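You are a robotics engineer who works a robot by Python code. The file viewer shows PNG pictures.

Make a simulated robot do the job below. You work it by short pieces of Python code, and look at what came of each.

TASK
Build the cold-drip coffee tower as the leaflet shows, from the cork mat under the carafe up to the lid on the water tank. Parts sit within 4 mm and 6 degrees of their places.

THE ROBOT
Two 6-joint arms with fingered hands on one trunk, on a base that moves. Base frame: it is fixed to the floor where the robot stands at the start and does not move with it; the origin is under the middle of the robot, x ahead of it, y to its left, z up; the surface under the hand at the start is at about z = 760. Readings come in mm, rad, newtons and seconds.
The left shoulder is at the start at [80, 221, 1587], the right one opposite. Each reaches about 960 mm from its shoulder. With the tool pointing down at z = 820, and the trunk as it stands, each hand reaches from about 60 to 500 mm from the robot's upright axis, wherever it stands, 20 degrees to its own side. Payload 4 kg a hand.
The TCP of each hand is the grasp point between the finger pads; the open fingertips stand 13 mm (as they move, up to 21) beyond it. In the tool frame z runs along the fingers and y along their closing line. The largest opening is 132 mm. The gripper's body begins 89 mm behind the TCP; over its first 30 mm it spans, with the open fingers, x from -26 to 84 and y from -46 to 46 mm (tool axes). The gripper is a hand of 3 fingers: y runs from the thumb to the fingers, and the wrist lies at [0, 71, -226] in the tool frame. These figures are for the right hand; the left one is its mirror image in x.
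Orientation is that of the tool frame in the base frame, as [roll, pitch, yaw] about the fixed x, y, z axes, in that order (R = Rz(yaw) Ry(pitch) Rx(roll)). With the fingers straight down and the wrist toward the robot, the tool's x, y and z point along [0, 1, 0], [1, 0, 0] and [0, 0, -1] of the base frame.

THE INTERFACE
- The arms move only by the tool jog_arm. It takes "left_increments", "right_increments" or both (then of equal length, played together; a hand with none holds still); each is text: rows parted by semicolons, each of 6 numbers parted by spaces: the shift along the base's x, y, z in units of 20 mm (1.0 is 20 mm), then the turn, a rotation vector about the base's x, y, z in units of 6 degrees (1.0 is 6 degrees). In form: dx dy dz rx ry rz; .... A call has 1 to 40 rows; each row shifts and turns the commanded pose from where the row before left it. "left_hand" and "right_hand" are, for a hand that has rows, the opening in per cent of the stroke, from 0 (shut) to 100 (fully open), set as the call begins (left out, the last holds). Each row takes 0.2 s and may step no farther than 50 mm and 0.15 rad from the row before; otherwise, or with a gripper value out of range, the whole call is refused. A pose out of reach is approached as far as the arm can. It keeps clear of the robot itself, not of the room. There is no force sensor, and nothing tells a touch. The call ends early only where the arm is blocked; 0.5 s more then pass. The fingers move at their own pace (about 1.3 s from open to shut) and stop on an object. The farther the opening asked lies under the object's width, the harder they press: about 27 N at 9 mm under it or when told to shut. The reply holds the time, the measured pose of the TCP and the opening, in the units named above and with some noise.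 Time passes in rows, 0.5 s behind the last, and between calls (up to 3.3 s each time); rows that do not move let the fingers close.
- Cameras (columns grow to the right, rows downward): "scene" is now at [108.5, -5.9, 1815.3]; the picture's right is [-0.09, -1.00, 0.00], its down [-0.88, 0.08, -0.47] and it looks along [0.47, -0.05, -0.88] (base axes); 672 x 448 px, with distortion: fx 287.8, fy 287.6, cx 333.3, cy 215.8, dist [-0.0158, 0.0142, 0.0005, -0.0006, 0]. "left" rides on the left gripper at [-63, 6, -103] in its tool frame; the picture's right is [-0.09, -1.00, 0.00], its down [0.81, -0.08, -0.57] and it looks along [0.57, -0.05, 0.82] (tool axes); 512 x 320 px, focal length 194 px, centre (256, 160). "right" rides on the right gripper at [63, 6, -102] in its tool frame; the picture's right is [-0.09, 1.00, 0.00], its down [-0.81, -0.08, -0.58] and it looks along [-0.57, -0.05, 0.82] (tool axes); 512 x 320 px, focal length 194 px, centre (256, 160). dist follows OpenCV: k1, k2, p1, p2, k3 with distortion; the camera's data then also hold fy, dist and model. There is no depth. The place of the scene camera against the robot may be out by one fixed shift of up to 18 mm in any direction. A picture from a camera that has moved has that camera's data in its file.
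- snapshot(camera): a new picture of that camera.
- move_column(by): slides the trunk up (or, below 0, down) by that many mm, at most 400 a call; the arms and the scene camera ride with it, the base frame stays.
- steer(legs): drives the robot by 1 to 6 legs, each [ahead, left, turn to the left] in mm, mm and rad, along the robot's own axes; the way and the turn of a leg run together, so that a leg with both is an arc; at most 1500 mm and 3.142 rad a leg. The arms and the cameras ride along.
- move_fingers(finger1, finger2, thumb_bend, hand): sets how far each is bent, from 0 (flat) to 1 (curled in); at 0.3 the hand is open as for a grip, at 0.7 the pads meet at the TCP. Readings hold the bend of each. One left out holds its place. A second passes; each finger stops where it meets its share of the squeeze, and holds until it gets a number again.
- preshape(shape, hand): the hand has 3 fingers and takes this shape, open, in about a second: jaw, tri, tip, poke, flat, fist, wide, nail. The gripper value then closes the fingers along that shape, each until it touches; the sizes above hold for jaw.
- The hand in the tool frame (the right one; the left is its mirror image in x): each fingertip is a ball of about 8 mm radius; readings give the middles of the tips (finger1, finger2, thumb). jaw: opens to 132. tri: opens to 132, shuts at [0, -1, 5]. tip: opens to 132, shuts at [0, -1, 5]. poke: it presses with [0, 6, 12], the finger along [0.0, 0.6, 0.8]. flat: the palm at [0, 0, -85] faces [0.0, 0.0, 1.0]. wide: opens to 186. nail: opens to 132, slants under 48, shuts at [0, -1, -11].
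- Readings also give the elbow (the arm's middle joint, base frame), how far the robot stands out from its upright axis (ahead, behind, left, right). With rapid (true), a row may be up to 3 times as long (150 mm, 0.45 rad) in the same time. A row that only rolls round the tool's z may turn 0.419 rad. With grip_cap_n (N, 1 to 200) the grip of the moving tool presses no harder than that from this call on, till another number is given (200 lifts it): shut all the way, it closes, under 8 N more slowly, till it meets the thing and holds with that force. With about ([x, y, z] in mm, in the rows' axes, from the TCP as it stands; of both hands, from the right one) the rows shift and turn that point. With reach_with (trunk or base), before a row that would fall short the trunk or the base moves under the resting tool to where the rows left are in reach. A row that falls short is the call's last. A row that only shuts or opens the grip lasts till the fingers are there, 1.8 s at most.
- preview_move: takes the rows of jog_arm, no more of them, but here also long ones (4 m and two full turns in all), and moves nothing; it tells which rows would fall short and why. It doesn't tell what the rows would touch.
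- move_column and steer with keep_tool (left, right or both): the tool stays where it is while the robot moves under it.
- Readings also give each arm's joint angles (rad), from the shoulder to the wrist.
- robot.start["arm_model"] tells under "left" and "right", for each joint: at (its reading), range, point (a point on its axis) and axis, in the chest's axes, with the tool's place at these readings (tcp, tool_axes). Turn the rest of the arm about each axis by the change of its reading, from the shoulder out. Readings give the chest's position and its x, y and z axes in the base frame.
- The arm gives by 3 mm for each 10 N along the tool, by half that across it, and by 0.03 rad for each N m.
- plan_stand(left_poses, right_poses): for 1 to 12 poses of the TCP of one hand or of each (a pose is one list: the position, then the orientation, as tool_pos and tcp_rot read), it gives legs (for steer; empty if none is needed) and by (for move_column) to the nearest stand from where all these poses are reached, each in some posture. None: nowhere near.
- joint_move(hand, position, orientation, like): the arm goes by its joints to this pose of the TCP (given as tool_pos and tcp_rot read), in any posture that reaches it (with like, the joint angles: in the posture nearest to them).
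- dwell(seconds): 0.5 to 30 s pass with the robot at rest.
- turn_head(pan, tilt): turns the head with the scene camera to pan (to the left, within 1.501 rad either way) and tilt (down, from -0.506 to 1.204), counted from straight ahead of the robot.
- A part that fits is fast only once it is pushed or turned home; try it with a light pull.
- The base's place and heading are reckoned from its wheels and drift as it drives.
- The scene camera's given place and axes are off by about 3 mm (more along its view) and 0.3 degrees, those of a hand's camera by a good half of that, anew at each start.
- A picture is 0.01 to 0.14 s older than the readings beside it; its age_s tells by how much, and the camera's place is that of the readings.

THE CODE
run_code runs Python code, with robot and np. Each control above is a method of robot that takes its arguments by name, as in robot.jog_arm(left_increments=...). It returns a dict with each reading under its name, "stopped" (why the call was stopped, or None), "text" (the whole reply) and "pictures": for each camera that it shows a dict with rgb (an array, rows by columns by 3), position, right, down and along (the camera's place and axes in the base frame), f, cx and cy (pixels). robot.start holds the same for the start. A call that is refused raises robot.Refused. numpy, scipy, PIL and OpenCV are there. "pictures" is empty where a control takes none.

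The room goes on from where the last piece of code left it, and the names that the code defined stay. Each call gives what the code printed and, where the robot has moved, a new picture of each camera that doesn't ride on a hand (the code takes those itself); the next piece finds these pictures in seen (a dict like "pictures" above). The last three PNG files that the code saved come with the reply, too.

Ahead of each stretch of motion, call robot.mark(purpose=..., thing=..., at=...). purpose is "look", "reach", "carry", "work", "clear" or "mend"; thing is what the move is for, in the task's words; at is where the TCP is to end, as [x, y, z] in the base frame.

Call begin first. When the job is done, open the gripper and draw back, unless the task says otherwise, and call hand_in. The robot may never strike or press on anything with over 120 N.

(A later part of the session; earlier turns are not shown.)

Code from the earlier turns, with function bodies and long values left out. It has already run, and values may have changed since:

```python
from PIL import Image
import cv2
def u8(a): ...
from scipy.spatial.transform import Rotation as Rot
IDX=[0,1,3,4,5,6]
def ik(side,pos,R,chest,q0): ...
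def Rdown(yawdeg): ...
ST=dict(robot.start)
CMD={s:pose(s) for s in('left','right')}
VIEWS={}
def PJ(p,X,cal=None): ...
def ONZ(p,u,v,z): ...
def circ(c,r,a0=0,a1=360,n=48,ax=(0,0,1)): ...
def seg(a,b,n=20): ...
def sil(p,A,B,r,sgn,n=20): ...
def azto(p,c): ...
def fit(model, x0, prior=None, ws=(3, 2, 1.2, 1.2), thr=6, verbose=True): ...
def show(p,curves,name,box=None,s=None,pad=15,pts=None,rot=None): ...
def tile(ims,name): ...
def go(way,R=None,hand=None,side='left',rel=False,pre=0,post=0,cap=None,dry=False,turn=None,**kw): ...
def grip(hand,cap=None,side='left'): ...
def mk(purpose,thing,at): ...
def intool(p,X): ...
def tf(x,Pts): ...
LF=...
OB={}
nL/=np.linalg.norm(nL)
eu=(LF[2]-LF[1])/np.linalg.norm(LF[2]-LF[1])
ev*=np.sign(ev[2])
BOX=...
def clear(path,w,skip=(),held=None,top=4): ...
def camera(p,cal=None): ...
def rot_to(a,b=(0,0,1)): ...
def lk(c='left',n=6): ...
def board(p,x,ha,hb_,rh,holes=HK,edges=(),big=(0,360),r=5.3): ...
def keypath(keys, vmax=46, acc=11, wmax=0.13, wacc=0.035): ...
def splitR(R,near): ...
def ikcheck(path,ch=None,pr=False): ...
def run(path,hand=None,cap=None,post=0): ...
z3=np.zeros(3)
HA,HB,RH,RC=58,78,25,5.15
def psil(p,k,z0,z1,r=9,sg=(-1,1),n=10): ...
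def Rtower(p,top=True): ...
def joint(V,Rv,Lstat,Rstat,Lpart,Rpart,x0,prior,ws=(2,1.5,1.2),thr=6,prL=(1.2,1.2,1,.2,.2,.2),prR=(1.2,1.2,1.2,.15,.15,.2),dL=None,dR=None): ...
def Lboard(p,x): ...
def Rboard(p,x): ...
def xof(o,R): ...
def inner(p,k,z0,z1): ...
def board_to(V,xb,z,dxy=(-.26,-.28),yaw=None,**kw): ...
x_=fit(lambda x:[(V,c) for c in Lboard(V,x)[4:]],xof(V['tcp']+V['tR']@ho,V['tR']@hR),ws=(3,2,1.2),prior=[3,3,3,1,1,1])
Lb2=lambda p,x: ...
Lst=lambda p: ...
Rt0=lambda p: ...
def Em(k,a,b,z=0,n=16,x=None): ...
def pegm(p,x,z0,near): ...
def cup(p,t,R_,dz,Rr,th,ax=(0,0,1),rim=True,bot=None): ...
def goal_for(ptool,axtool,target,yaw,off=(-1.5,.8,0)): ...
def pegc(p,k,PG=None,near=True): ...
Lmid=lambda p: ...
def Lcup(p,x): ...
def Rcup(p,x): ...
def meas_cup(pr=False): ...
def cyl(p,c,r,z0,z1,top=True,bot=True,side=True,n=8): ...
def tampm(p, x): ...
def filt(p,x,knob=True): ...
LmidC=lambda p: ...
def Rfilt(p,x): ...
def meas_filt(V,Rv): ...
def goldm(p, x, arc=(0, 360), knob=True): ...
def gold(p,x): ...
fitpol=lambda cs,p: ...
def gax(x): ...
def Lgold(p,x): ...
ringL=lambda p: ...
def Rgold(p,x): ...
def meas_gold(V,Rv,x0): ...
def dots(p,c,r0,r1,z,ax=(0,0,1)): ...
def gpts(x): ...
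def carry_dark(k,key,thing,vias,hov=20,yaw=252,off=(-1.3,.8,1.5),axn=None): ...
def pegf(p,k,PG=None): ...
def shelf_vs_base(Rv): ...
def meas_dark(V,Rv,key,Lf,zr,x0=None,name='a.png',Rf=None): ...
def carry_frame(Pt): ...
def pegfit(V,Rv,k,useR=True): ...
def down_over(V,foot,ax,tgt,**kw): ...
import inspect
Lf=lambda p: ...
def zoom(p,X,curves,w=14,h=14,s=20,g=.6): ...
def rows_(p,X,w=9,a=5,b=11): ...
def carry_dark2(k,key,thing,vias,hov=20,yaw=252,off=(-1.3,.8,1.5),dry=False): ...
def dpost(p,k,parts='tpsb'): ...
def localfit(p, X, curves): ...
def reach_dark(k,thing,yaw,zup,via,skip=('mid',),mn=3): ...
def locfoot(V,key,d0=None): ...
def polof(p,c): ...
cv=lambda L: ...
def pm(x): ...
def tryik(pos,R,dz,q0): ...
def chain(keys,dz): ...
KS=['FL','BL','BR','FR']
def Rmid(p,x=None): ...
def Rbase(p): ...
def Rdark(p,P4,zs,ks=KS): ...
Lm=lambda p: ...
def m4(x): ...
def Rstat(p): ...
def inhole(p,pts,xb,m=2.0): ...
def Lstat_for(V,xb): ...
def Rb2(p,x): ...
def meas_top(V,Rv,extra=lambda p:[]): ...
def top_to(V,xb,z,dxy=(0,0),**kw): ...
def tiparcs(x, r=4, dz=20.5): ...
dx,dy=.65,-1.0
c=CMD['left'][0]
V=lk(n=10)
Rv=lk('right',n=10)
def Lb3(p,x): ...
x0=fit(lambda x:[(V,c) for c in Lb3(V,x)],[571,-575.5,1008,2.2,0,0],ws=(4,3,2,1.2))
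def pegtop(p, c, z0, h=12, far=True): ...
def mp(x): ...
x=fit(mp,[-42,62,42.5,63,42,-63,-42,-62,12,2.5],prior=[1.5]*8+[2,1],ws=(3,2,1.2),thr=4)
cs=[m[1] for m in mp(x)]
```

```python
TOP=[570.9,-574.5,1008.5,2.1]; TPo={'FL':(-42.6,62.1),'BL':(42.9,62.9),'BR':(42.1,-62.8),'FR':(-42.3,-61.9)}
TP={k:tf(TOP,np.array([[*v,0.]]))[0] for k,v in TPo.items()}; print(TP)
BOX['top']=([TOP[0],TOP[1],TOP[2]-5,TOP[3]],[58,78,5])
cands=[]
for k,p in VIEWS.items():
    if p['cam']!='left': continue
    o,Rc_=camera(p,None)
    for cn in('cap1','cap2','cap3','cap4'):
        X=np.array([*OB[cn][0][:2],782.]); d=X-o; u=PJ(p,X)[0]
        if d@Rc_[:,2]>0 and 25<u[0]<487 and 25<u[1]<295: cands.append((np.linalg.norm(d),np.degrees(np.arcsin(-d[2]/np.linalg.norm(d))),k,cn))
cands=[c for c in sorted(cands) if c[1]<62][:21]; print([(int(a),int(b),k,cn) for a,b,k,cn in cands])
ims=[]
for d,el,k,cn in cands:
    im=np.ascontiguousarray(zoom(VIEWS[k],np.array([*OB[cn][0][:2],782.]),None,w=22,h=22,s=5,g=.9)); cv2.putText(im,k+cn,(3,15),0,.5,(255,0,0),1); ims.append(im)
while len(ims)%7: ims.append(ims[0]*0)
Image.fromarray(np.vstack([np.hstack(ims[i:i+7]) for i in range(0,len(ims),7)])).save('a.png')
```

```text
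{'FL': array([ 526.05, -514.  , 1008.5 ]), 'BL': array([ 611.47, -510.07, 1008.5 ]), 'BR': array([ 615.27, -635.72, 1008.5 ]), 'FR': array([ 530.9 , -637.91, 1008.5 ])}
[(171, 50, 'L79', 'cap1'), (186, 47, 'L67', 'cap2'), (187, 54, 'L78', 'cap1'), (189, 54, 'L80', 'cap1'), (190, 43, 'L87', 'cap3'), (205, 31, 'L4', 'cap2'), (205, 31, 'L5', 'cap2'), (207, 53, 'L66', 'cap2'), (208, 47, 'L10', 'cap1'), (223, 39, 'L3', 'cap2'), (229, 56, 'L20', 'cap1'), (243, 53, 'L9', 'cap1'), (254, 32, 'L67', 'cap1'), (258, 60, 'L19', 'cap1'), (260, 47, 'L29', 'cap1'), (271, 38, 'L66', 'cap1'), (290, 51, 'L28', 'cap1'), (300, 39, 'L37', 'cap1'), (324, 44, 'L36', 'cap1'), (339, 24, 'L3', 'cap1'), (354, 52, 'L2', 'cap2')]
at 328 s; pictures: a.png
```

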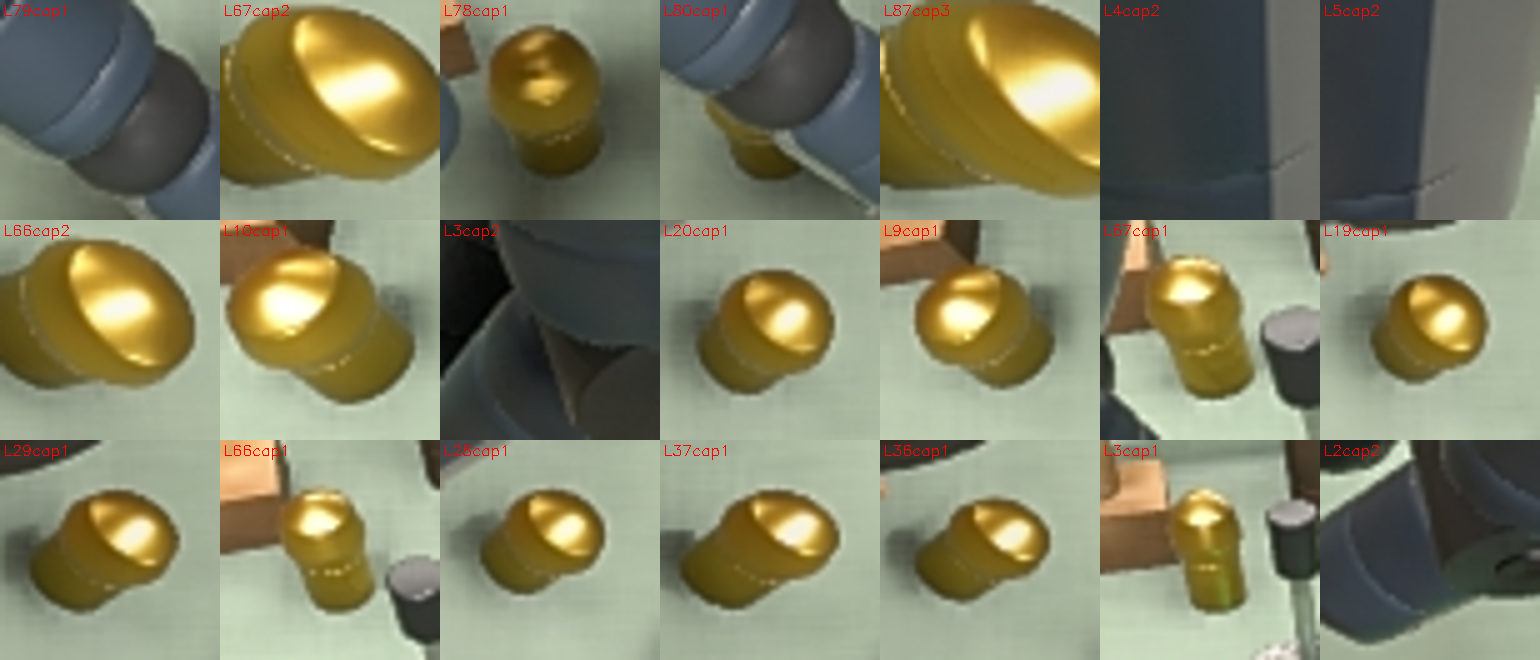

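```python
def ellsil(p,c,r,h,a0=-20,a1=200,n=24,ax=(0,0,1)):
    # outline of a spheroid (radius r, half height h); angle 90 is its top
    o=camera(p,None)[0]; Rz=rot_to(np.array(ax,float)/np.linalg.norm(ax)).T; S=Rz@np.diag([r,r,h]); e=np.linalg.solve(S,o-c); d=np.linalg.norm(e); e/=d
    u=np.cross([0,0,1],e); u/=np.linalg.norm(u); v=np.cross(e,u); t=np.radians(np.linspace(a0,a1,n))[:,None]
    return c+(e/d+np.sqrt(1-1/d**2)*(np.cos(t)*u+np.sin(t)*v))@S.T
def capm(p,b,G,ax=(0,0,1),a=(-15,195),skirt=True):
    rs,rh,zc,hh=G; ax=np.array(ax,float); ax/=np.linalg.norm(ax); b=np.array(b,float); az=azto(p,b)
    out=[ellsil(p,b+ax*zc,rh,hh,a[0],a[1],ax=ax),circ(b,rs,az-70,az+70,12,ax/ax[2])]
    if skirt: out+=[sil(p,b+ax*1,b+ax*7,rs,s_,4) for s_ in(-1,1)]
    return out
ks=['L67','L66','L3','L10','L37','L29','L78','L36']; c1=OB['cap1'][0][:2]
def mm(x): return [(VIEWS[k],c) for i,k in enumerate(ks) for c in capm(VIEWS[k],[x[4+2*i],x[5+2*i],767],x[:4])]
x=fit(mm,[9,10.5,22,9]+list(c1)*len(ks),ws=(4,3,2,1.2),thr=5); CG=x[:4]
ims=[zoom(VIEWS[k],np.array([*c1,782.]),[m[1] for m in mm(x) if m[0] is VIEWS[k]],w=22,h=22,s=8,g=.9) for k in ks]
Image.fromarray(np.vstack([np.hstack(ims[:4]),np.hstack(ims[4:])])).save('a.png')
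```

```text
fit [  8.73  10.48  19.48  10.39 765.98 156.77 764.76 156.14 763.82 155.89 765.56 157.03 764.85 156.77 764.72 156.2  766.99 154.76 764.46 156.64] n 349 of 352 med px 0.12
at 328 s; pictures: a.png
```

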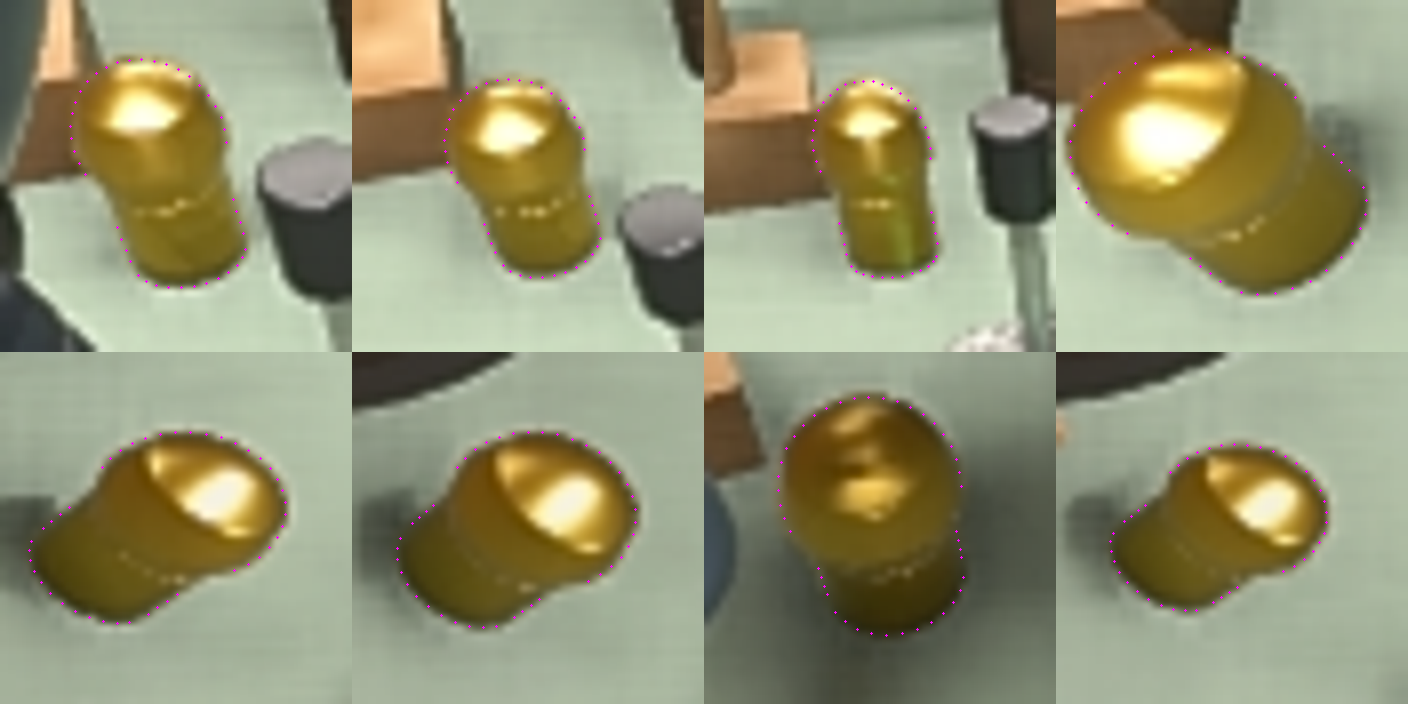

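```python
print(LF[1],eu,ev,nL)
def rectify(p,u0,u1,v0,v1,s=4):
    U,W=np.meshgrid(np.arange(u0,u1,1/s),np.arange(v0,v1,1/s)); X=LF[1]+U.reshape(-1,1)*eu+W.reshape(-1,1)*ev
    uv=PJ(p,X).reshape(*U.shape,2).astype('float32'); return cv2.remap(u8(p['rgb']),uv[...,0],uv[...,1],cv2.INTER_CUBIC)
best=[]
for k,p in VIEWS.items():
    if p['cam']=='scene': continue
    o,Rc_=camera(p,None)
    for i,(u,v) in enumerate([(50,50),(130,50),(210,50),(50,255),(130,255),(210,255)]):
        X=LF[1]+u*eu+v*ev; d=X-o; uv=PJ(p,np.array([X,X+eu,X+ev]))
        if d@Rc_[:,2]>0 and 20<uv[0,0]<490 and 20<uv[0,1]<300: best.append((i,-abs(np.linalg.det(uv[1:]-uv[0])),k))
for i in range(6): print(i,[(k,round(-a,2)) for j,a,k in sorted(b for b in best if b[0]==i)[:6]])
```

```text
[ 660.98 -257.78  764.05] [ 0.08 -1.    0.  ] [0.49 0.04 0.87] [-0.87 -0.07  0.49]
0 [('L88', np.float64(0.36)), ('L87', np.float64(0.36)), ('L2', np.float64(0.19)), ('R1', np.float64(0.15)), ('R2', np.float64(0.06)), ('R3', np.float64(0.06))]
1 [('R0', np.float64(0.46)), ('L88', np.float64(0.26)), ('L87', np.float64(0.26)), ('R1', np.float64(0.21)), ('R2', np.float64(0.08)), ('R3', np.float64(0.08))]
2 [('L15', np.float64(1.49)), ('L101', np.float64(0.65)), ('L99', np.float64(0.64)), ('L97', np.float64(0.58)), ('L95', np.float64(0.56)), ('R1', np.float64(0.3))]
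3 [('R1', np.float64(0.16)), ('R2', np.float64(0.06)), ('R3', np.float64(0.06)), ('R33', np.float64(0.06)), ('R35', np.float64(0.06)), ('R17', np.float64(0.06))]
4 [('R1', np.float64(0.23)), ('R2', np.float64(0.09)), ('R3', np.float64(0.08)), ('R35', np.float64(0.08)), ('R33', np.float64(0.08)), ('R16', np.float64(0.08))]
5 [('R1', np.float64(0.34)), ('R2', np.float64(0.12)), ('R3', np.float64(0.12)), ('R16', np.float64(0.11)), ('R35', np.float64(0.11)), ('R33', np.float64(0.11))]
at 328 s; pictures: none, as the robot has not moved
```

```python
ims=[rectify(VIEWS[k],0,340,0,105,4)[::-1] for k in('L87','R1','L95')]
Image.fromarray(np.vstack(ims)).save('a.png')
```

```text
at 328 s; pictures: a.png
```

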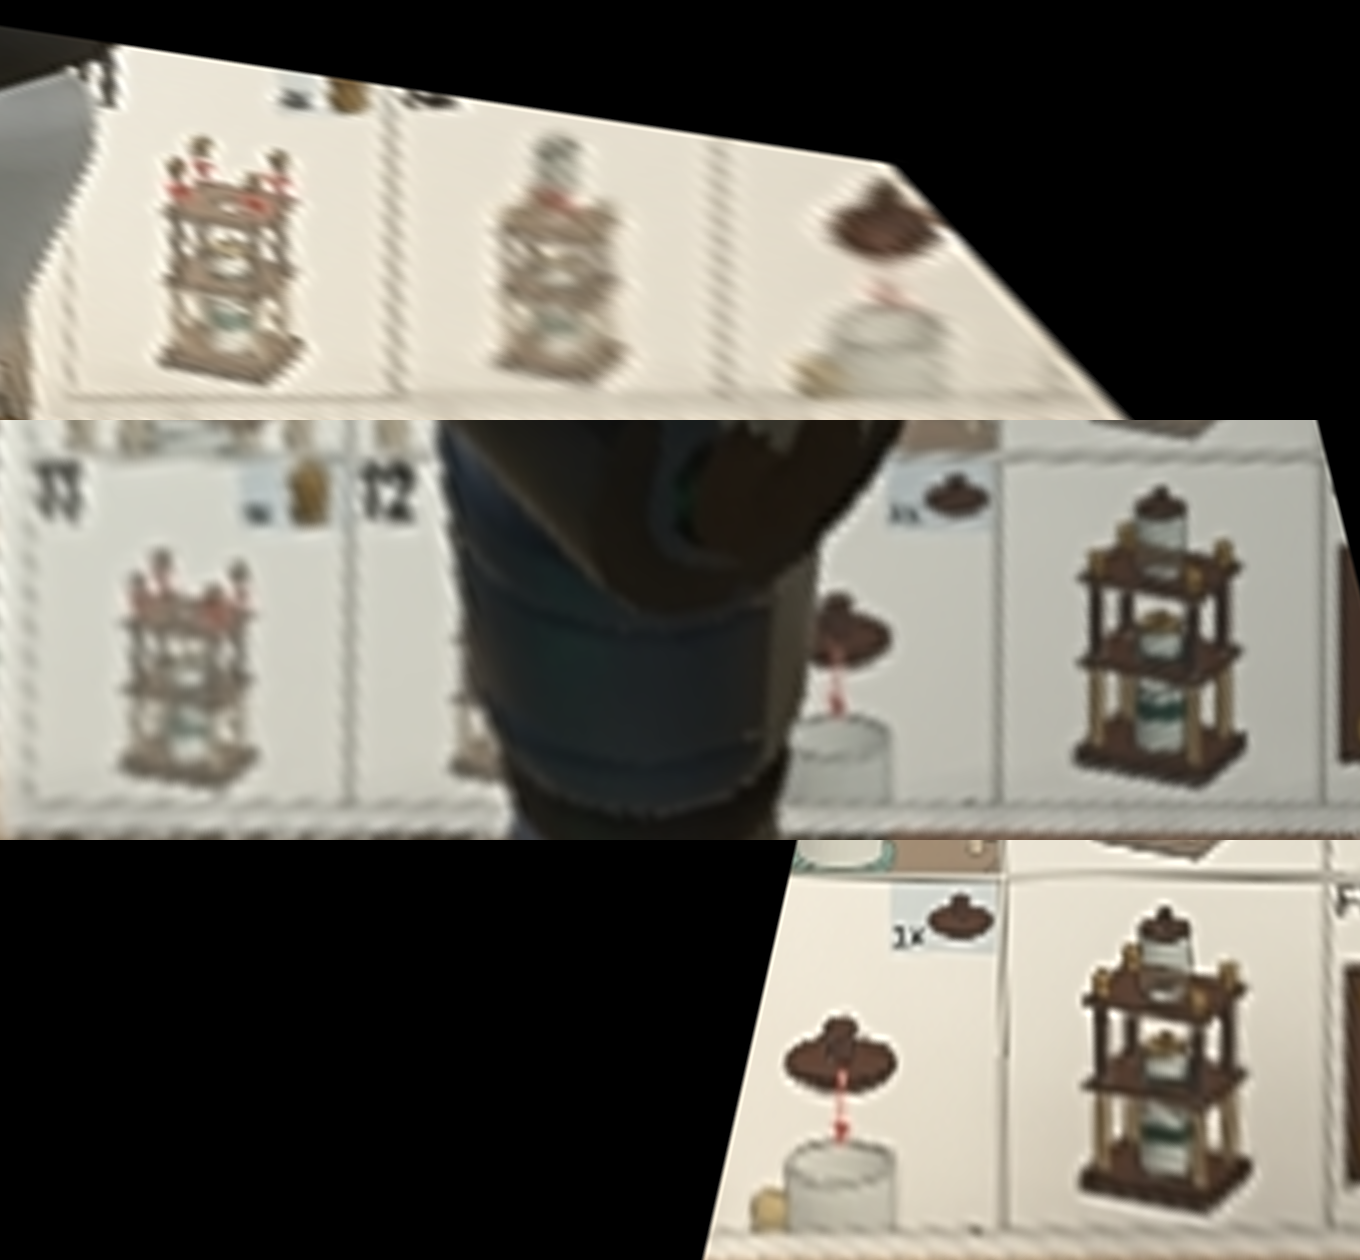

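```python
ch=np.array(ST['chest position']); qn=np.array(ST['left_joint angles'])
for cn in('cap4','cap3','cap2','cap1'):
    t=OB[cn][0]
    for yaw in(262,275,290,305,320):
        path=keypath([(CMD['left'][0],272,z3),([t[0],t[1],900],yaw,z3),([t[0],t[1],784],yaw,z3)]); q=qn.copy(); Q=[];Es=[]
        for p_,R_ in path: q,e=ik('left',p_,R_,ch,q); Q.append(q[IDX]); Es.append(e)
        Q=np.array(Q); print(cn,yaw,'err %.1f'%max(Es),'end',Q[-1].round(2),'min j6 %.2f j7 %.2f'%(Q[:,4].min(),Q[:,5].min()))
for k in KS:
    for yaw in (252,262,272):
        q,e=ik('left',TP[k]+[0,0,40],Rdown(yaw),ch,qn); print(k,yaw,round(e,1),q[IDX].round(2))
```

```text
cap4 262 err 0.0 end [-0.31 -0.41  1.75 -0.18 -0.66 -2.86] min j6 -1.53 j7 -2.93
cap4 275 err 0.0 end [-0.39 -0.4   1.74 -0.44 -0.75 -2.43] min j6 -1.56 j7 -2.59
cap4 290 err 0.0 end [-0.45 -0.37  1.72 -0.62 -0.92 -2.07] min j6 -1.62 j7 -2.28
cap4 305 err 0.0 end [-0.5  -0.34  1.7  -0.69 -1.12 -1.79] min j6 -1.69 j7 -2.09
cap4 320 err 0.0 end [-0.52 -0.29  1.66 -0.71 -1.31 -1.58] min j6 -1.79 j7 -2.06
cap3 262 err 10.7 end [-0.2  -0.3   1.67 -0.11 -0.67 -3.  ] min j6 -1.51 j7 -3.00
cap3 275 err 0.0 end [-0.23 -0.29  1.66 -0.31 -0.72 -2.66] min j6 -1.54 j7 -2.77
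cap3 290 err 0.0 end [-0.29 -0.27  1.65 -0.53 -0.86 -2.25] min j6 -1.59 j7 -2.44
cap3 305 err 0.0 end [-0.34 -0.24  1.62 -0.65 -1.04 -1.95] min j6 -1.65 j7 -2.18
cap3 320 err 0.0 end [-0.37 -0.19  1.58 -0.7  -1.22 -1.71] min j6 -1.73 j7 -2.06
cap2 262 err 59.2 end [-0.02 -0.29  1.63 -0.25 -0.62 -3.  ] min j6 -1.51 j7 -3.00
cap2 275 err 24.9 end [ 0.08 -0.27  1.64 -0.15 -0.67 -3.  ] min j6 -1.53 j7 -3.00
cap2 290 err 0.0 end [ 0.1  -0.26  1.63 -0.24 -0.71 -2.77] min j6 -1.57 j7 -2.86
cap2 305 err 0.0 end [ 0.04 -0.24  1.62 -0.49 -0.83 -2.34] min j6 -1.62 j7 -2.52
cap2 320 err 0.0 end [-0.01 -0.21  1.59 -0.63 -1.   -2.02] min j6 -1.68 j7 -2.24
cap1 262 err 107.6 end [ 0.29  0.78  0.03 -0.48 -0.08 -3.  ] min j6 -1.47 j7 -3.00
cap1 275 err 68.2 end [ 0.32  0.8   0.03 -0.32 -0.15 -3.  ] min j6 -1.48 j7 -3.00
cap1 290 err 21.8 end [ 0.35  0.51  0.66 -0.14 -0.47 -3.  ] min j6 -1.50 j7 -3.00
cap1 305 err 0.0 end [ 0.34  0.51  0.66 -0.35 -0.52 -2.63] min j6 -1.53 j7 -2.81
cap1 320 err 0.0 end [ 0.31  0.55  0.59 -0.63 -0.62 -2.16] min j6 -1.56 j7 -2.52
FL 252 0.0 [-1.06  0.38  1.67 -0.45 -1.51 -2.49]
FL 262 0.0 [-1.08  0.4   1.63 -0.54 -1.58 -2.33]
FL 272 0.0 [-1.09  0.43  1.59 -0.62 -1.66 -2.18]
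BL 252 0.0 [-0.92  0.49  1.49 -0.38 -1.39 -2.58]
BL 262 0.0 [-0.94  0.51  1.45 -0.48 -1.46 -2.41]
BL 272 0.0 [-0.95  0.54  1.41 -0.56 -1.53 -2.25]
BR 252 0.0 [-1.04  0.83  0.9  -0.47 -1.2  -2.37]
BR 262 0.0 [-1.05  0.87  0.82 -0.56 -1.26 -2.18]
BR 272 0.0 [-1.06  0.92  0.72 -0.63 -1.33 -1.99]
FR 252 0.0 [-1.16  0.69  1.14 -0.51 -1.36 -2.31]
FR 262 0.0 [-1.17  0.73  1.08 -0.59 -1.43 -2.14]
FR 272 0.0 [-1.18  0.77  1.01 -0.64 -1.51 -1.98]
at 328 s; pictures: none, as the robot has not moved
```

```python
S=lk('scene',8)
t=OB['cap4'][0]
u=PJ(S,np.array([[t[0],t[1],786.5]]))[0]; print(u)
cs=[seg([x_,-220,777],[x_-6,-20,777],20) for x_ in(440,460)]+[circ([t[0],t[1],786.5],10.5,n=16)]
a=zoom(S,np.array([t[0],t[1],780]),cs,w=36,h=26,s=12,g=1)
ims=[a]
for k,p in VIEWS.items():
    if p['cam']=='left':
        o,Rc_=camera(p,None); X=np.array([t[0]-10,t[1],777]); uv=PJ(p,X)[0]
        if (X-o)@Rc_[:,2]>0 and 10<uv[0]<502 and 10<uv[1]<310: print(k,np.round(o),uv.round())
Image.fromarray(a).save('a.png')
```

```text
[281.99 292.25]
L2 [ 450.  182. 1064.] [44. 91.]
at 328 s; pictures: a.png
```

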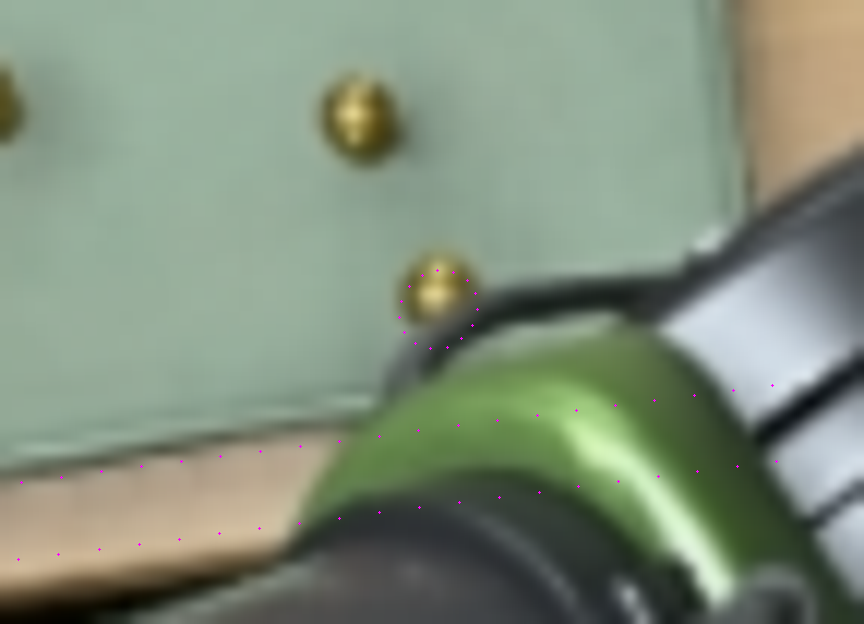

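```python
def reach_cap(cn,thing,yaw,first=None,hand=24,zh=808,dry=False,via=None):
    t=OB[cn][0]; R=Rdown(yaw); gx=np.array([t[0],t[1],zh])-R@[0,3,0]+[-1.3,.8,2.5]
    c,Rc=CMD['left']; y0,t0=splitR(Rc,270)
    keys=[(c,y0,t0)]+([([c[0],c[1]+2,first],y0,t0)] if first else [])
    via=via or [(c[0]*.5+gx[0]*.5+15,-400,1066)]
    for i,v in enumerate(via): keys.append((v,y0+(yaw-y0)*.3*(i+1),z3))
    keys+=[([gx[0]+2,gx[1]-14,zh+45],yaw-2,z3),(gx,yaw,z3)]
    path=keypath(keys); e=ikcheck(path); m=clear(path,hand*1.32,skip=('top',) if first else ())
    if dry: return
    assert m>3 and e<1
    mk('reach',thing,gx-[0,0,zh-784]); run(path,hand=hand)
    V=lk(n=8); x=fit(lambda x:[(V,c) for c in capm(V,[x[0],x[1],x[2]],CG)],[t[0],t[1],767],prior=[6,6,1],ws=(8,5,3,2,1.2),thr=5)
    print('in tool',intool(V,x)); show(V,[m[1] for m in fit.last[0]],'a.png',pad=70,s=4)
    return V,x
c=CMD['left'][0]; mk('clear','top shelf',c+[0,0,42]); go([c+[0,0,42]],rel=True,vmax=20,acc=8)
reach_cap('cap4','brass cap 1',362,via=[(560,-400,1050)],dry=True)
```

```text
5 rows left pos [ 570.63 -575.16 1044.77] err [-0.32 -0.37 -3.03] rot [-0.11  0.29 -0.31] read-cam [ 0.07  1.26 -1.47] w 131.5 q [-1.06  0.6   1.3  -0.58 -1.51 -2.1 ]
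rows 19 max err 9.5 at 11 min j4 1.32 min j6 -2.01 j7 -2.10..-1.10 max dq 0.12
clear [('cap4', 5.1, 19), ('dFL', 20.3, 3), ('dBL', 21.4, 3), ('top', 26.2, 0)]
at 330 s; pictures: scene
```

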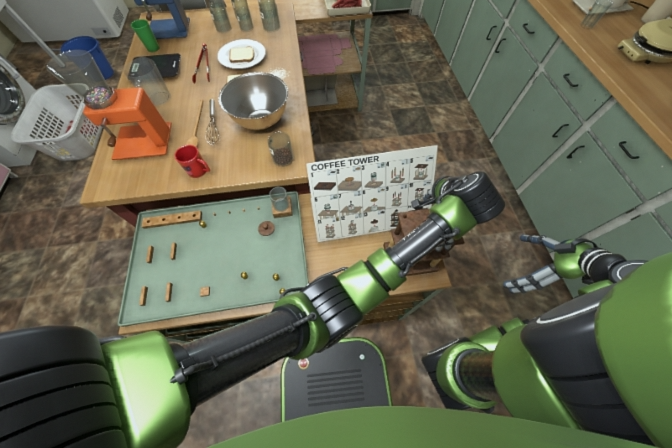

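```python
def reach_cap(cn,thing,yaw,vias,first=None,hand=24,zh=808,dry=False):
    t=OB[cn][0]; R=Rdown(yaw); gx=np.array([t[0],t[1],zh])-R@[0,3,0]+[-1.3,.8,2.5]
    c,Rc=CMD['left']; y0,t0=splitR(Rc,270)
    keys=[(c,y0,t0)]+([([c[0],c[1]+1,first],y0,t0)] if first else [])+[(v,y,z3) for v,y in vias]
    v=np.array(vias[-1][0],float)
    keys+=[([gx[0]+(v[0]-gx[0])*.08,gx[1]+(v[1]-gx[1])*.08,zh+32],yaw-(yaw-vias[-1][1])*.1,z3),(gx,yaw,z3)]
    path=keypath(keys); e=ikcheck(path); m=clear(path[2:] if first else path,hand*1.32)
    if dry: return
    assert m>3 and e<1
    mk('reach',thing,gx-[0,0,zh-784]); run(path,hand=hand)
    V=lk(n=8); x=fit(lambda x:[(V,c) for c in capm(V,[x[0],x[1],x[2]],CG)],[t[0],t[1],767],prior=[6,6,1],ws=(8,5,3,2,1.2),thr=5)
    print('in tool',intool(V,x)); show(V,[m[1] for m in fit.last[0]],'a.png',pad=70,s=4)
    return V,x
vs=[((565,-420,1042),278),((515,-225,900),322)]
reach_cap('cap4','brass cap 1',362,vs,dry=True)
```

```text
rows 21 max err 0.0 at 20 min j4 1.33 min j6 -1.86 j7 -2.26..-1.10 max dq 0.12
clear [('cap4', 5.1, 21), ('dBL', 18.2, 3), ('dFL', 19.5, 3), ('top', 25.3, 3)]
at 330 s; pictures: none, as the robot has not moved
```

```python
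V,x=reach_cap('cap4','brass cap 1',362,vs)
Image.fromarray(u8(V['rgb'])[::-1,::-1]).resize((1536,960),Image.BICUBIC).save('b.png')
```

```text
rows 21 max err 0.0 at 20 min j4 1.33 min j6 -1.86 j7 -2.26..-1.10 max dq 0.12
clear [('cap4', 5.1, 21), ('dBL', 18.2, 3), ('dFL', 19.5, 3), ('top', 25.3, 3)]
21 rows left pos [ 485.82 -128.7   805.96] err [ 0.57 -0.12 -4.54] rot [-0.39  0.08  0.01] read-cam [0.28 0.4  1.04] w 30.4 q [-0.49 -0.19  1.65 -0.6  -1.8  -1.09]
fit [ 489.77 -131.72  766.82] n 42 of 44 med px 0.36
in tool [ 3.91  2.9  39.16]
at 335 s; pictures: scene, a.png, b.png
```

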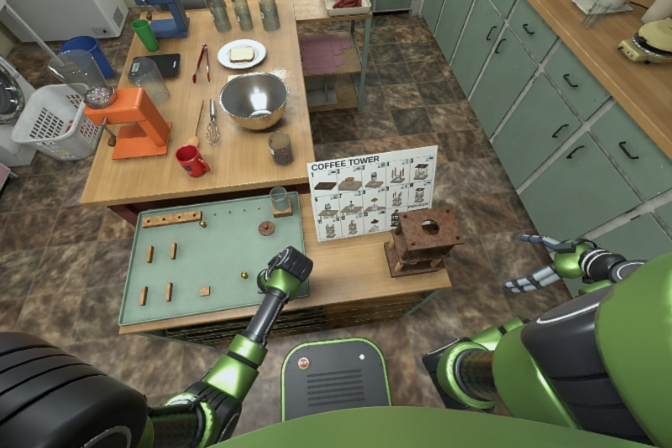

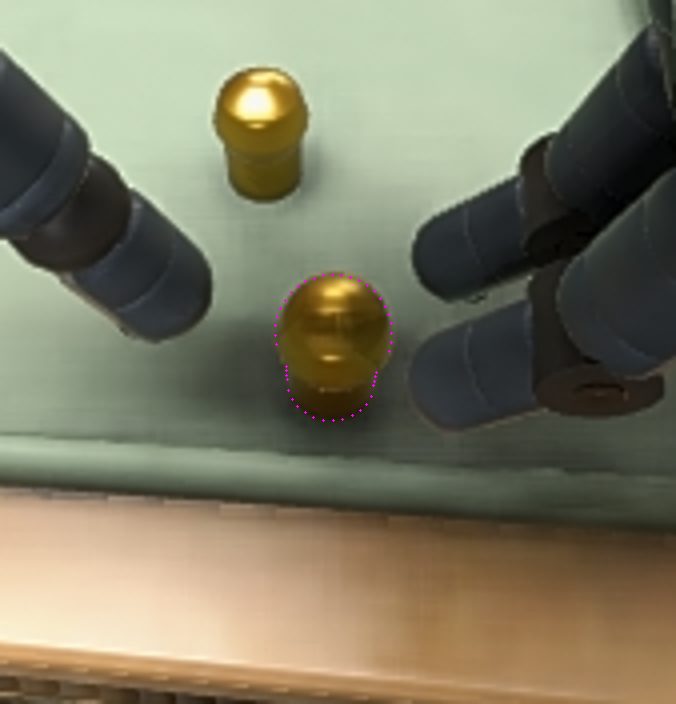

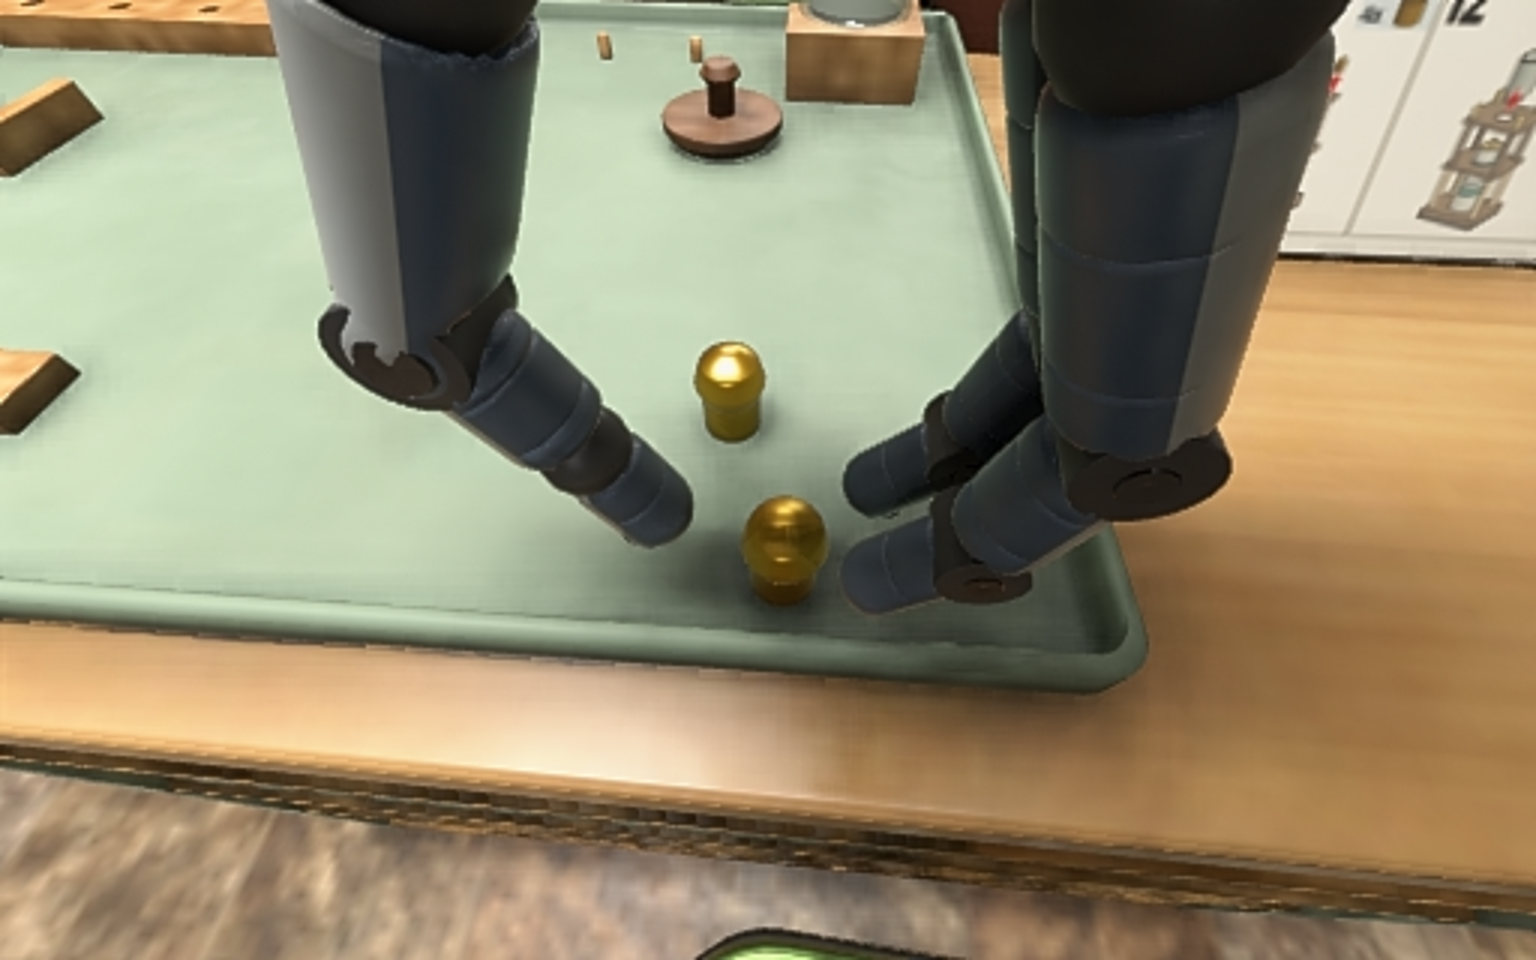

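```python
def un(p,X,Y,z): return ONZ(p,np.array([511.5-(X+.5)/3+.5-.5,319.5-(Y+.5)/3+.5-.5])+.5-.5,z)
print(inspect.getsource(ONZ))
print('rim inner',un(V,790,630,775),un(V,950,641,775),'outer',un(V,790,673,768))
x3=fit(lambda x:[(V,c) for c in capm(V,[x[0],x[1],767],CG)],[541,-110],ws=(6,4,2,1.2),thr=5)
x_=fit(lambda x:[(V,c) for c in capm(V,x[:3],CG)],x,ws=(2,1.2,1),thr=4); print(intool(V,x_))
x_=fit(lambda y:[(V,c) for c in capm(V,[y[0],y[1],767],y[2:])],[*x[:2],*CG],ws=(2,1.2,1),thr=4)
print(V['tips'])
```

```text
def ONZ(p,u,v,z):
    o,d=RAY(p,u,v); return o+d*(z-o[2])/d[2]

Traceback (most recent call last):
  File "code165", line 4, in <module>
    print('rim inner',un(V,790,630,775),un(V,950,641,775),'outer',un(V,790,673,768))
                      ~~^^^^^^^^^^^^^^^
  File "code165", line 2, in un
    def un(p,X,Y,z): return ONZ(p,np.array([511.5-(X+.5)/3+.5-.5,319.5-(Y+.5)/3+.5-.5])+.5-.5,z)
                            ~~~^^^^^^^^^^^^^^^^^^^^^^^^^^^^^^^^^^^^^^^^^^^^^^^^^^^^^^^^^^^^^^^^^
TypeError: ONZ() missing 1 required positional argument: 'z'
at 335 s; pictures: none, as the robot has not moved
```

```python
def un(p,X,Y,z): return ONZ(p,511.5-(X+.5)/3,319.5-(Y+.5)/3,z)
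print('rim inner',un(V,790,630,775),un(V,950,641,775),'outer',un(V,790,673,768))
x3=fit(lambda x:[(V,c) for c in capm(V,[x[0],x[1],767],CG)],[541,-110],ws=(6,4,2,1.2),thr=5)
x_=fit(lambda x:[(V,c) for c in capm(V,x[:3],CG)],x,ws=(2,1.2,1),thr=4); print(intool(V,x_))
x_=fit(lambda y:[(V,c) for c in capm(V,[y[0],y[1],767],y[2:])],[*x[:2],*CG],ws=(2,1.2,1),thr=4)
print(V['tips'])
```

```text
rim inner [ 472.07 -135.52  775.  ] [ 474.39 -173.35  775.  ] outer [ 464.05 -136.66  768.  ]
fit [ 541.34 -109.71] n 44 of 44 med px 0.1
fit [ 489.74 -131.78  766.89] n 43 of 44 med px 0.35
[ 3.87  2.96 39.08]
fit [ 489.92 -131.8     8.92   10.35   16.33   16.59] n 43 of 44 med px 0.11
[[-11.8  24.3   5. ]
 [ 12.1  24.6   4.6]
 [ -0.3 -24.9   4.6]]
at 335 s; pictures: none, as the robot has not moved
```

```python
OB['cap3']=[(x3[0],x3[1],11,767,797)]
def capfit(V,b0,ax0=(0,0),a=(-15,195),prior=(4,4,2,6,6),ws=(4,3,2,1.2),skirt=True):
    x=fit(lambda x:[(V,c) for c in capm(V,x[:3],CG,(x[3]/100,x[4]/100,1),a,skirt)],[*b0,*ax0],prior=list(prior),ws=ws,thr=4); return x
def grasp_cap(V,x,tt=(0,3,17),dyaw=0,cap=10):
    c,Rc=CMD['left']; D=Rot.from_rotvec([0,0,np.radians(dyaw)]).as_matrix()
    d=x[:3]-D@V['tR']@np.array(tt,float)-V['tcp']; print('d',d)
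    go([c+[d[0],d[1],d[2]*.35],c+d],D@Rc,rel=True,vmax=10,acc=4,rspan=(0,.6))
    V=lk(n=6); x=fit(lambda y:[(V,c) for c in capm(V,y,CG)],V['tcp']+V['tR']@np.array(tt,float),prior=[4,4,1],ws=(4,3,2,1.2),thr=4); print('before closing',intool(V,x))
    grip(0,cap=cap)
    V=lk(n=8); x=capfit(V,V['tcp']+V['tR']@np.array([0,3,17.]),a=(20,160)); print('in tool',intool(V,x[:3]),'ball',intool(V,x[:3]+np.array([x[3]/100,x[4]/100,1])*CG[2]))
    show(V,[m[1] for m in fit.last[0]],'a.png',pad=25,s=8); return V,x
V,x=grasp_cap(V,x,dyaw=15)
```

```text
d [  3.07  -0.04 -22.16]
5 rows left pos [ 487.95 -130.42  785.35] err [-0.36 -1.8  -2.98] rot [-0.24  0.05 -0.24] read-cam [2.45 2.32 0.05] w 30.4 q [-0.45 -0.13  1.53 -0.51 -1.87 -0.86]
fit [ 488.28 -133.64  768.91] n 44 of 44 med px 0.34
before closing [-0.58  3.12 16.46]
left pos [ 487.82 -130.22  785.14] err [-0.49 -1.61 -3.2 ] rot [-0.23  0.07 -0.25] read-cam [2.38 2.32 0.16] w 10.2 q [-0.45 -0.13  1.53 -0.51 -1.87 -0.86]
[[-12.0, 12.0, 4.3], [12.1, 11.9, 5.3], [0.4, -12.7, 3.1]]
fit [ 488.56 -131.56  766.68   13.01    5.06] n 35 of 44 med px 0.11
in tool [ 0.36  1.43 18.46] ball [ 3.03  1.28 -1.03]
at 338 s; pictures: scene, a.png
```

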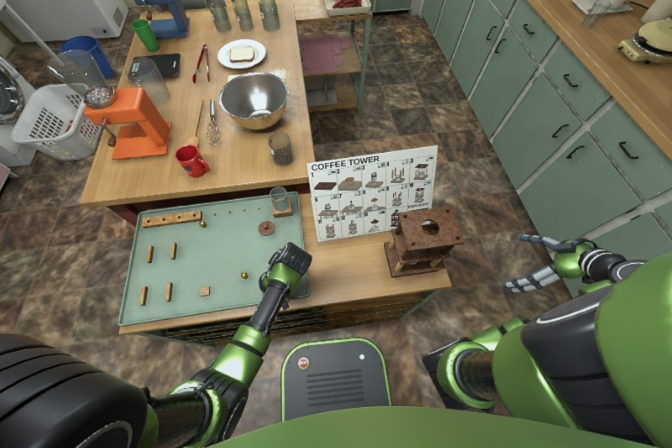

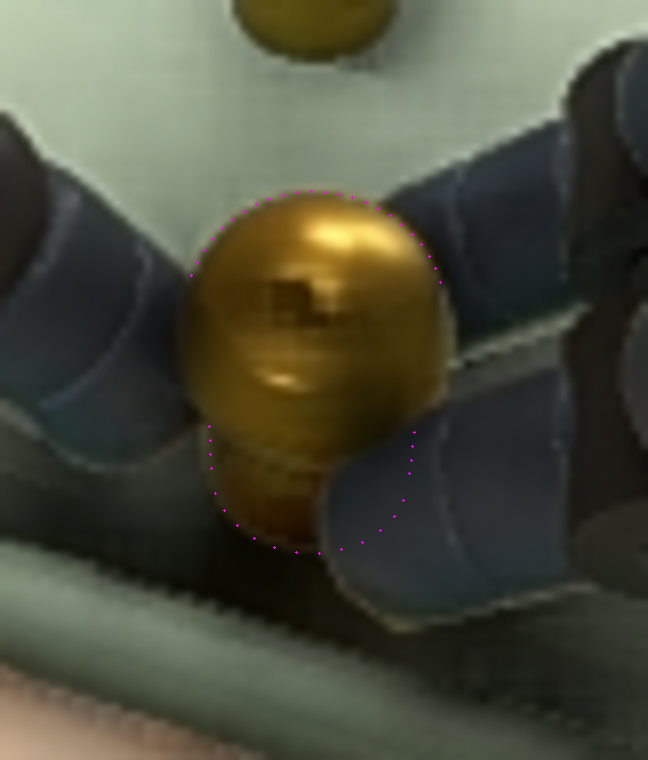

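```python
Lk=[k for k in VIEWS if k[0]=='L']; print(Lk[-4:])
A,B_=VIEWS[Lk[-3]],VIEWS[Lk[-2]]
def mm(y): return [(p,c) for p,b in((A,[y[4],y[5],767]),(B_,[y[6],y[7],767]),(A,[y[8],y[9],767])) for c in capm(p,b,y[:4])]
y=fit(mm,[9,10.5,20.5,10.5,489.8,-131.8,489.3,-133.4,541.3,-109.7],ws=(3,2,1.2),thr=4)
tile([zoom(p,np.array([*b,780.]),[m[1] for m in mm(y) if m[0] is p],w=24,h=28,s=9,g=.8) for p,b in((A,y[4:6]),(B_,y[6:8]),(A,y[8:10]))],'a.png')
print(intool(B_,np.array([*y[6:8],767])))
```

```text
['L158', 'L161', 'L162', 'L163']
fit [   8.76   10.43   19.42   10.94  489.72 -131.78  489.12 -133.3   541.26 -109.78] n 130 of 132 med px 0.22
[ 0.32  3.03 18.37]
at 338 s; pictures: a.png
```

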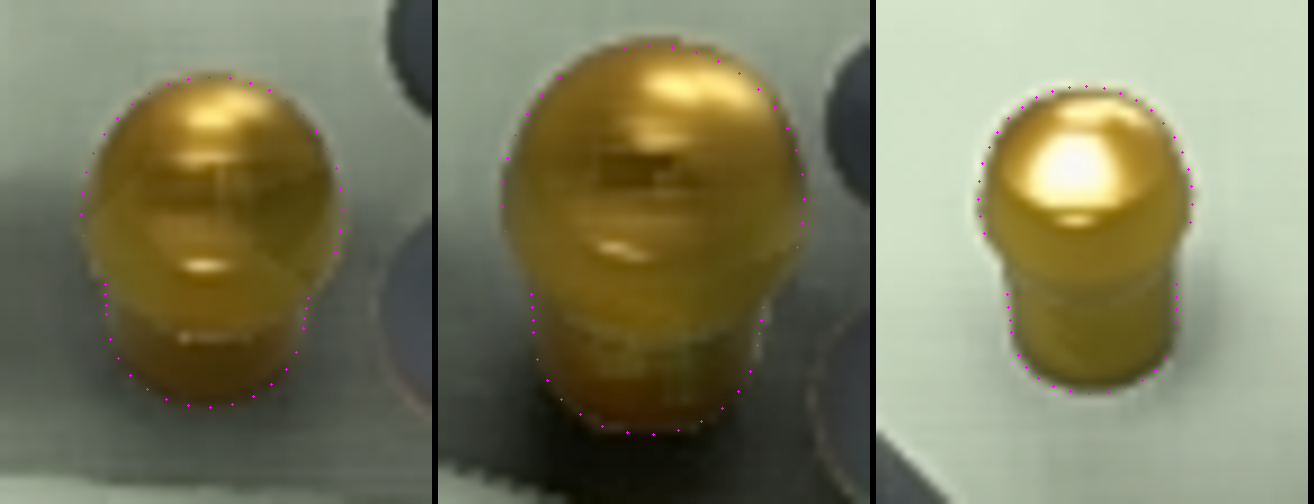

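```python
CAPB=np.array([.3,1.8,17.8])
def carry_cap(cn,key,thing,vias,hov=30,yaw=268,off=(-.8,0,2.2),dry=False):
    ob=OB.pop(cn,None)
    g=TP[key]+[0,0,hov]-Rdown(yaw)@CAPB+off; c,Rc=CMD['left']; y0,t0=splitR(Rc,320)
    v=np.array(vias[-1][0],float)
    keys=[(c,y0,t0),([c[0],c[1]-1,c[2]+32],y0-1,t0)]+[(v_,y,z3) for v_,y in vias]+[([g[0]+(v[0]-g[0])*.12,g[1]+(v[1]-g[1])*.12,g[2]+6],yaw+.5,z3),(g,yaw,z3)]
    path=keypath(keys,vmax=44,acc=9); held=np.array([[*(CAPB-[0,0,9]),9.],[*(CAPB-[0,0,19.5]),10.5]])
    e=ikcheck(path); m=clear(path,10,held=held)
    if dry: return
    assert m>5 and e<1
    mk('carry',thing,g-[0,0,hov]); run(path)
for k in KS: OB['d'+k]=[(TP[k][0],TP[k][1],9,900,998),(TP[k][0],TP[k][1],4,998,1020.5)]
vs=[((520,-225,905),325),((595,-405,1058),279)]
carry_cap('cap4','BL','brass cap 1',vs)
V=lk(n=10); Rv=lk('right',n=10)
Image.fromarray(u8(V['rgb'])[::-1,::-1]).resize((1536,960),Image.BICUBIC).save('a.png')
Image.fromarray(zoom(Rv,TP['BL']+[0,0,25],None,w=30,h=24,s=16,g=.7)).save('b.png')
```

```text
rows 23 max err 0.0 at 22 min j4 1.44 min j6 -1.98 j7 -2.35..-0.87 max dq 0.13
clear [('dBL', 20.2, 23), ('cap3', 27.9, 0), ('top', 32.2, 23), ('dFL', 63.1, 23)]
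23 rows left pos [ 613.27 -511.59 1054.12] err [ 0.79 -1.75 -4.38] rot [-0.12  0.07 -0.11] read-cam [-0.97  1.29  0.88] w 10.2 q [-0.95  0.53  1.44 -0.54 -1.51 -2.32]
at 343 s; pictures: scene, a.png, b.png
```

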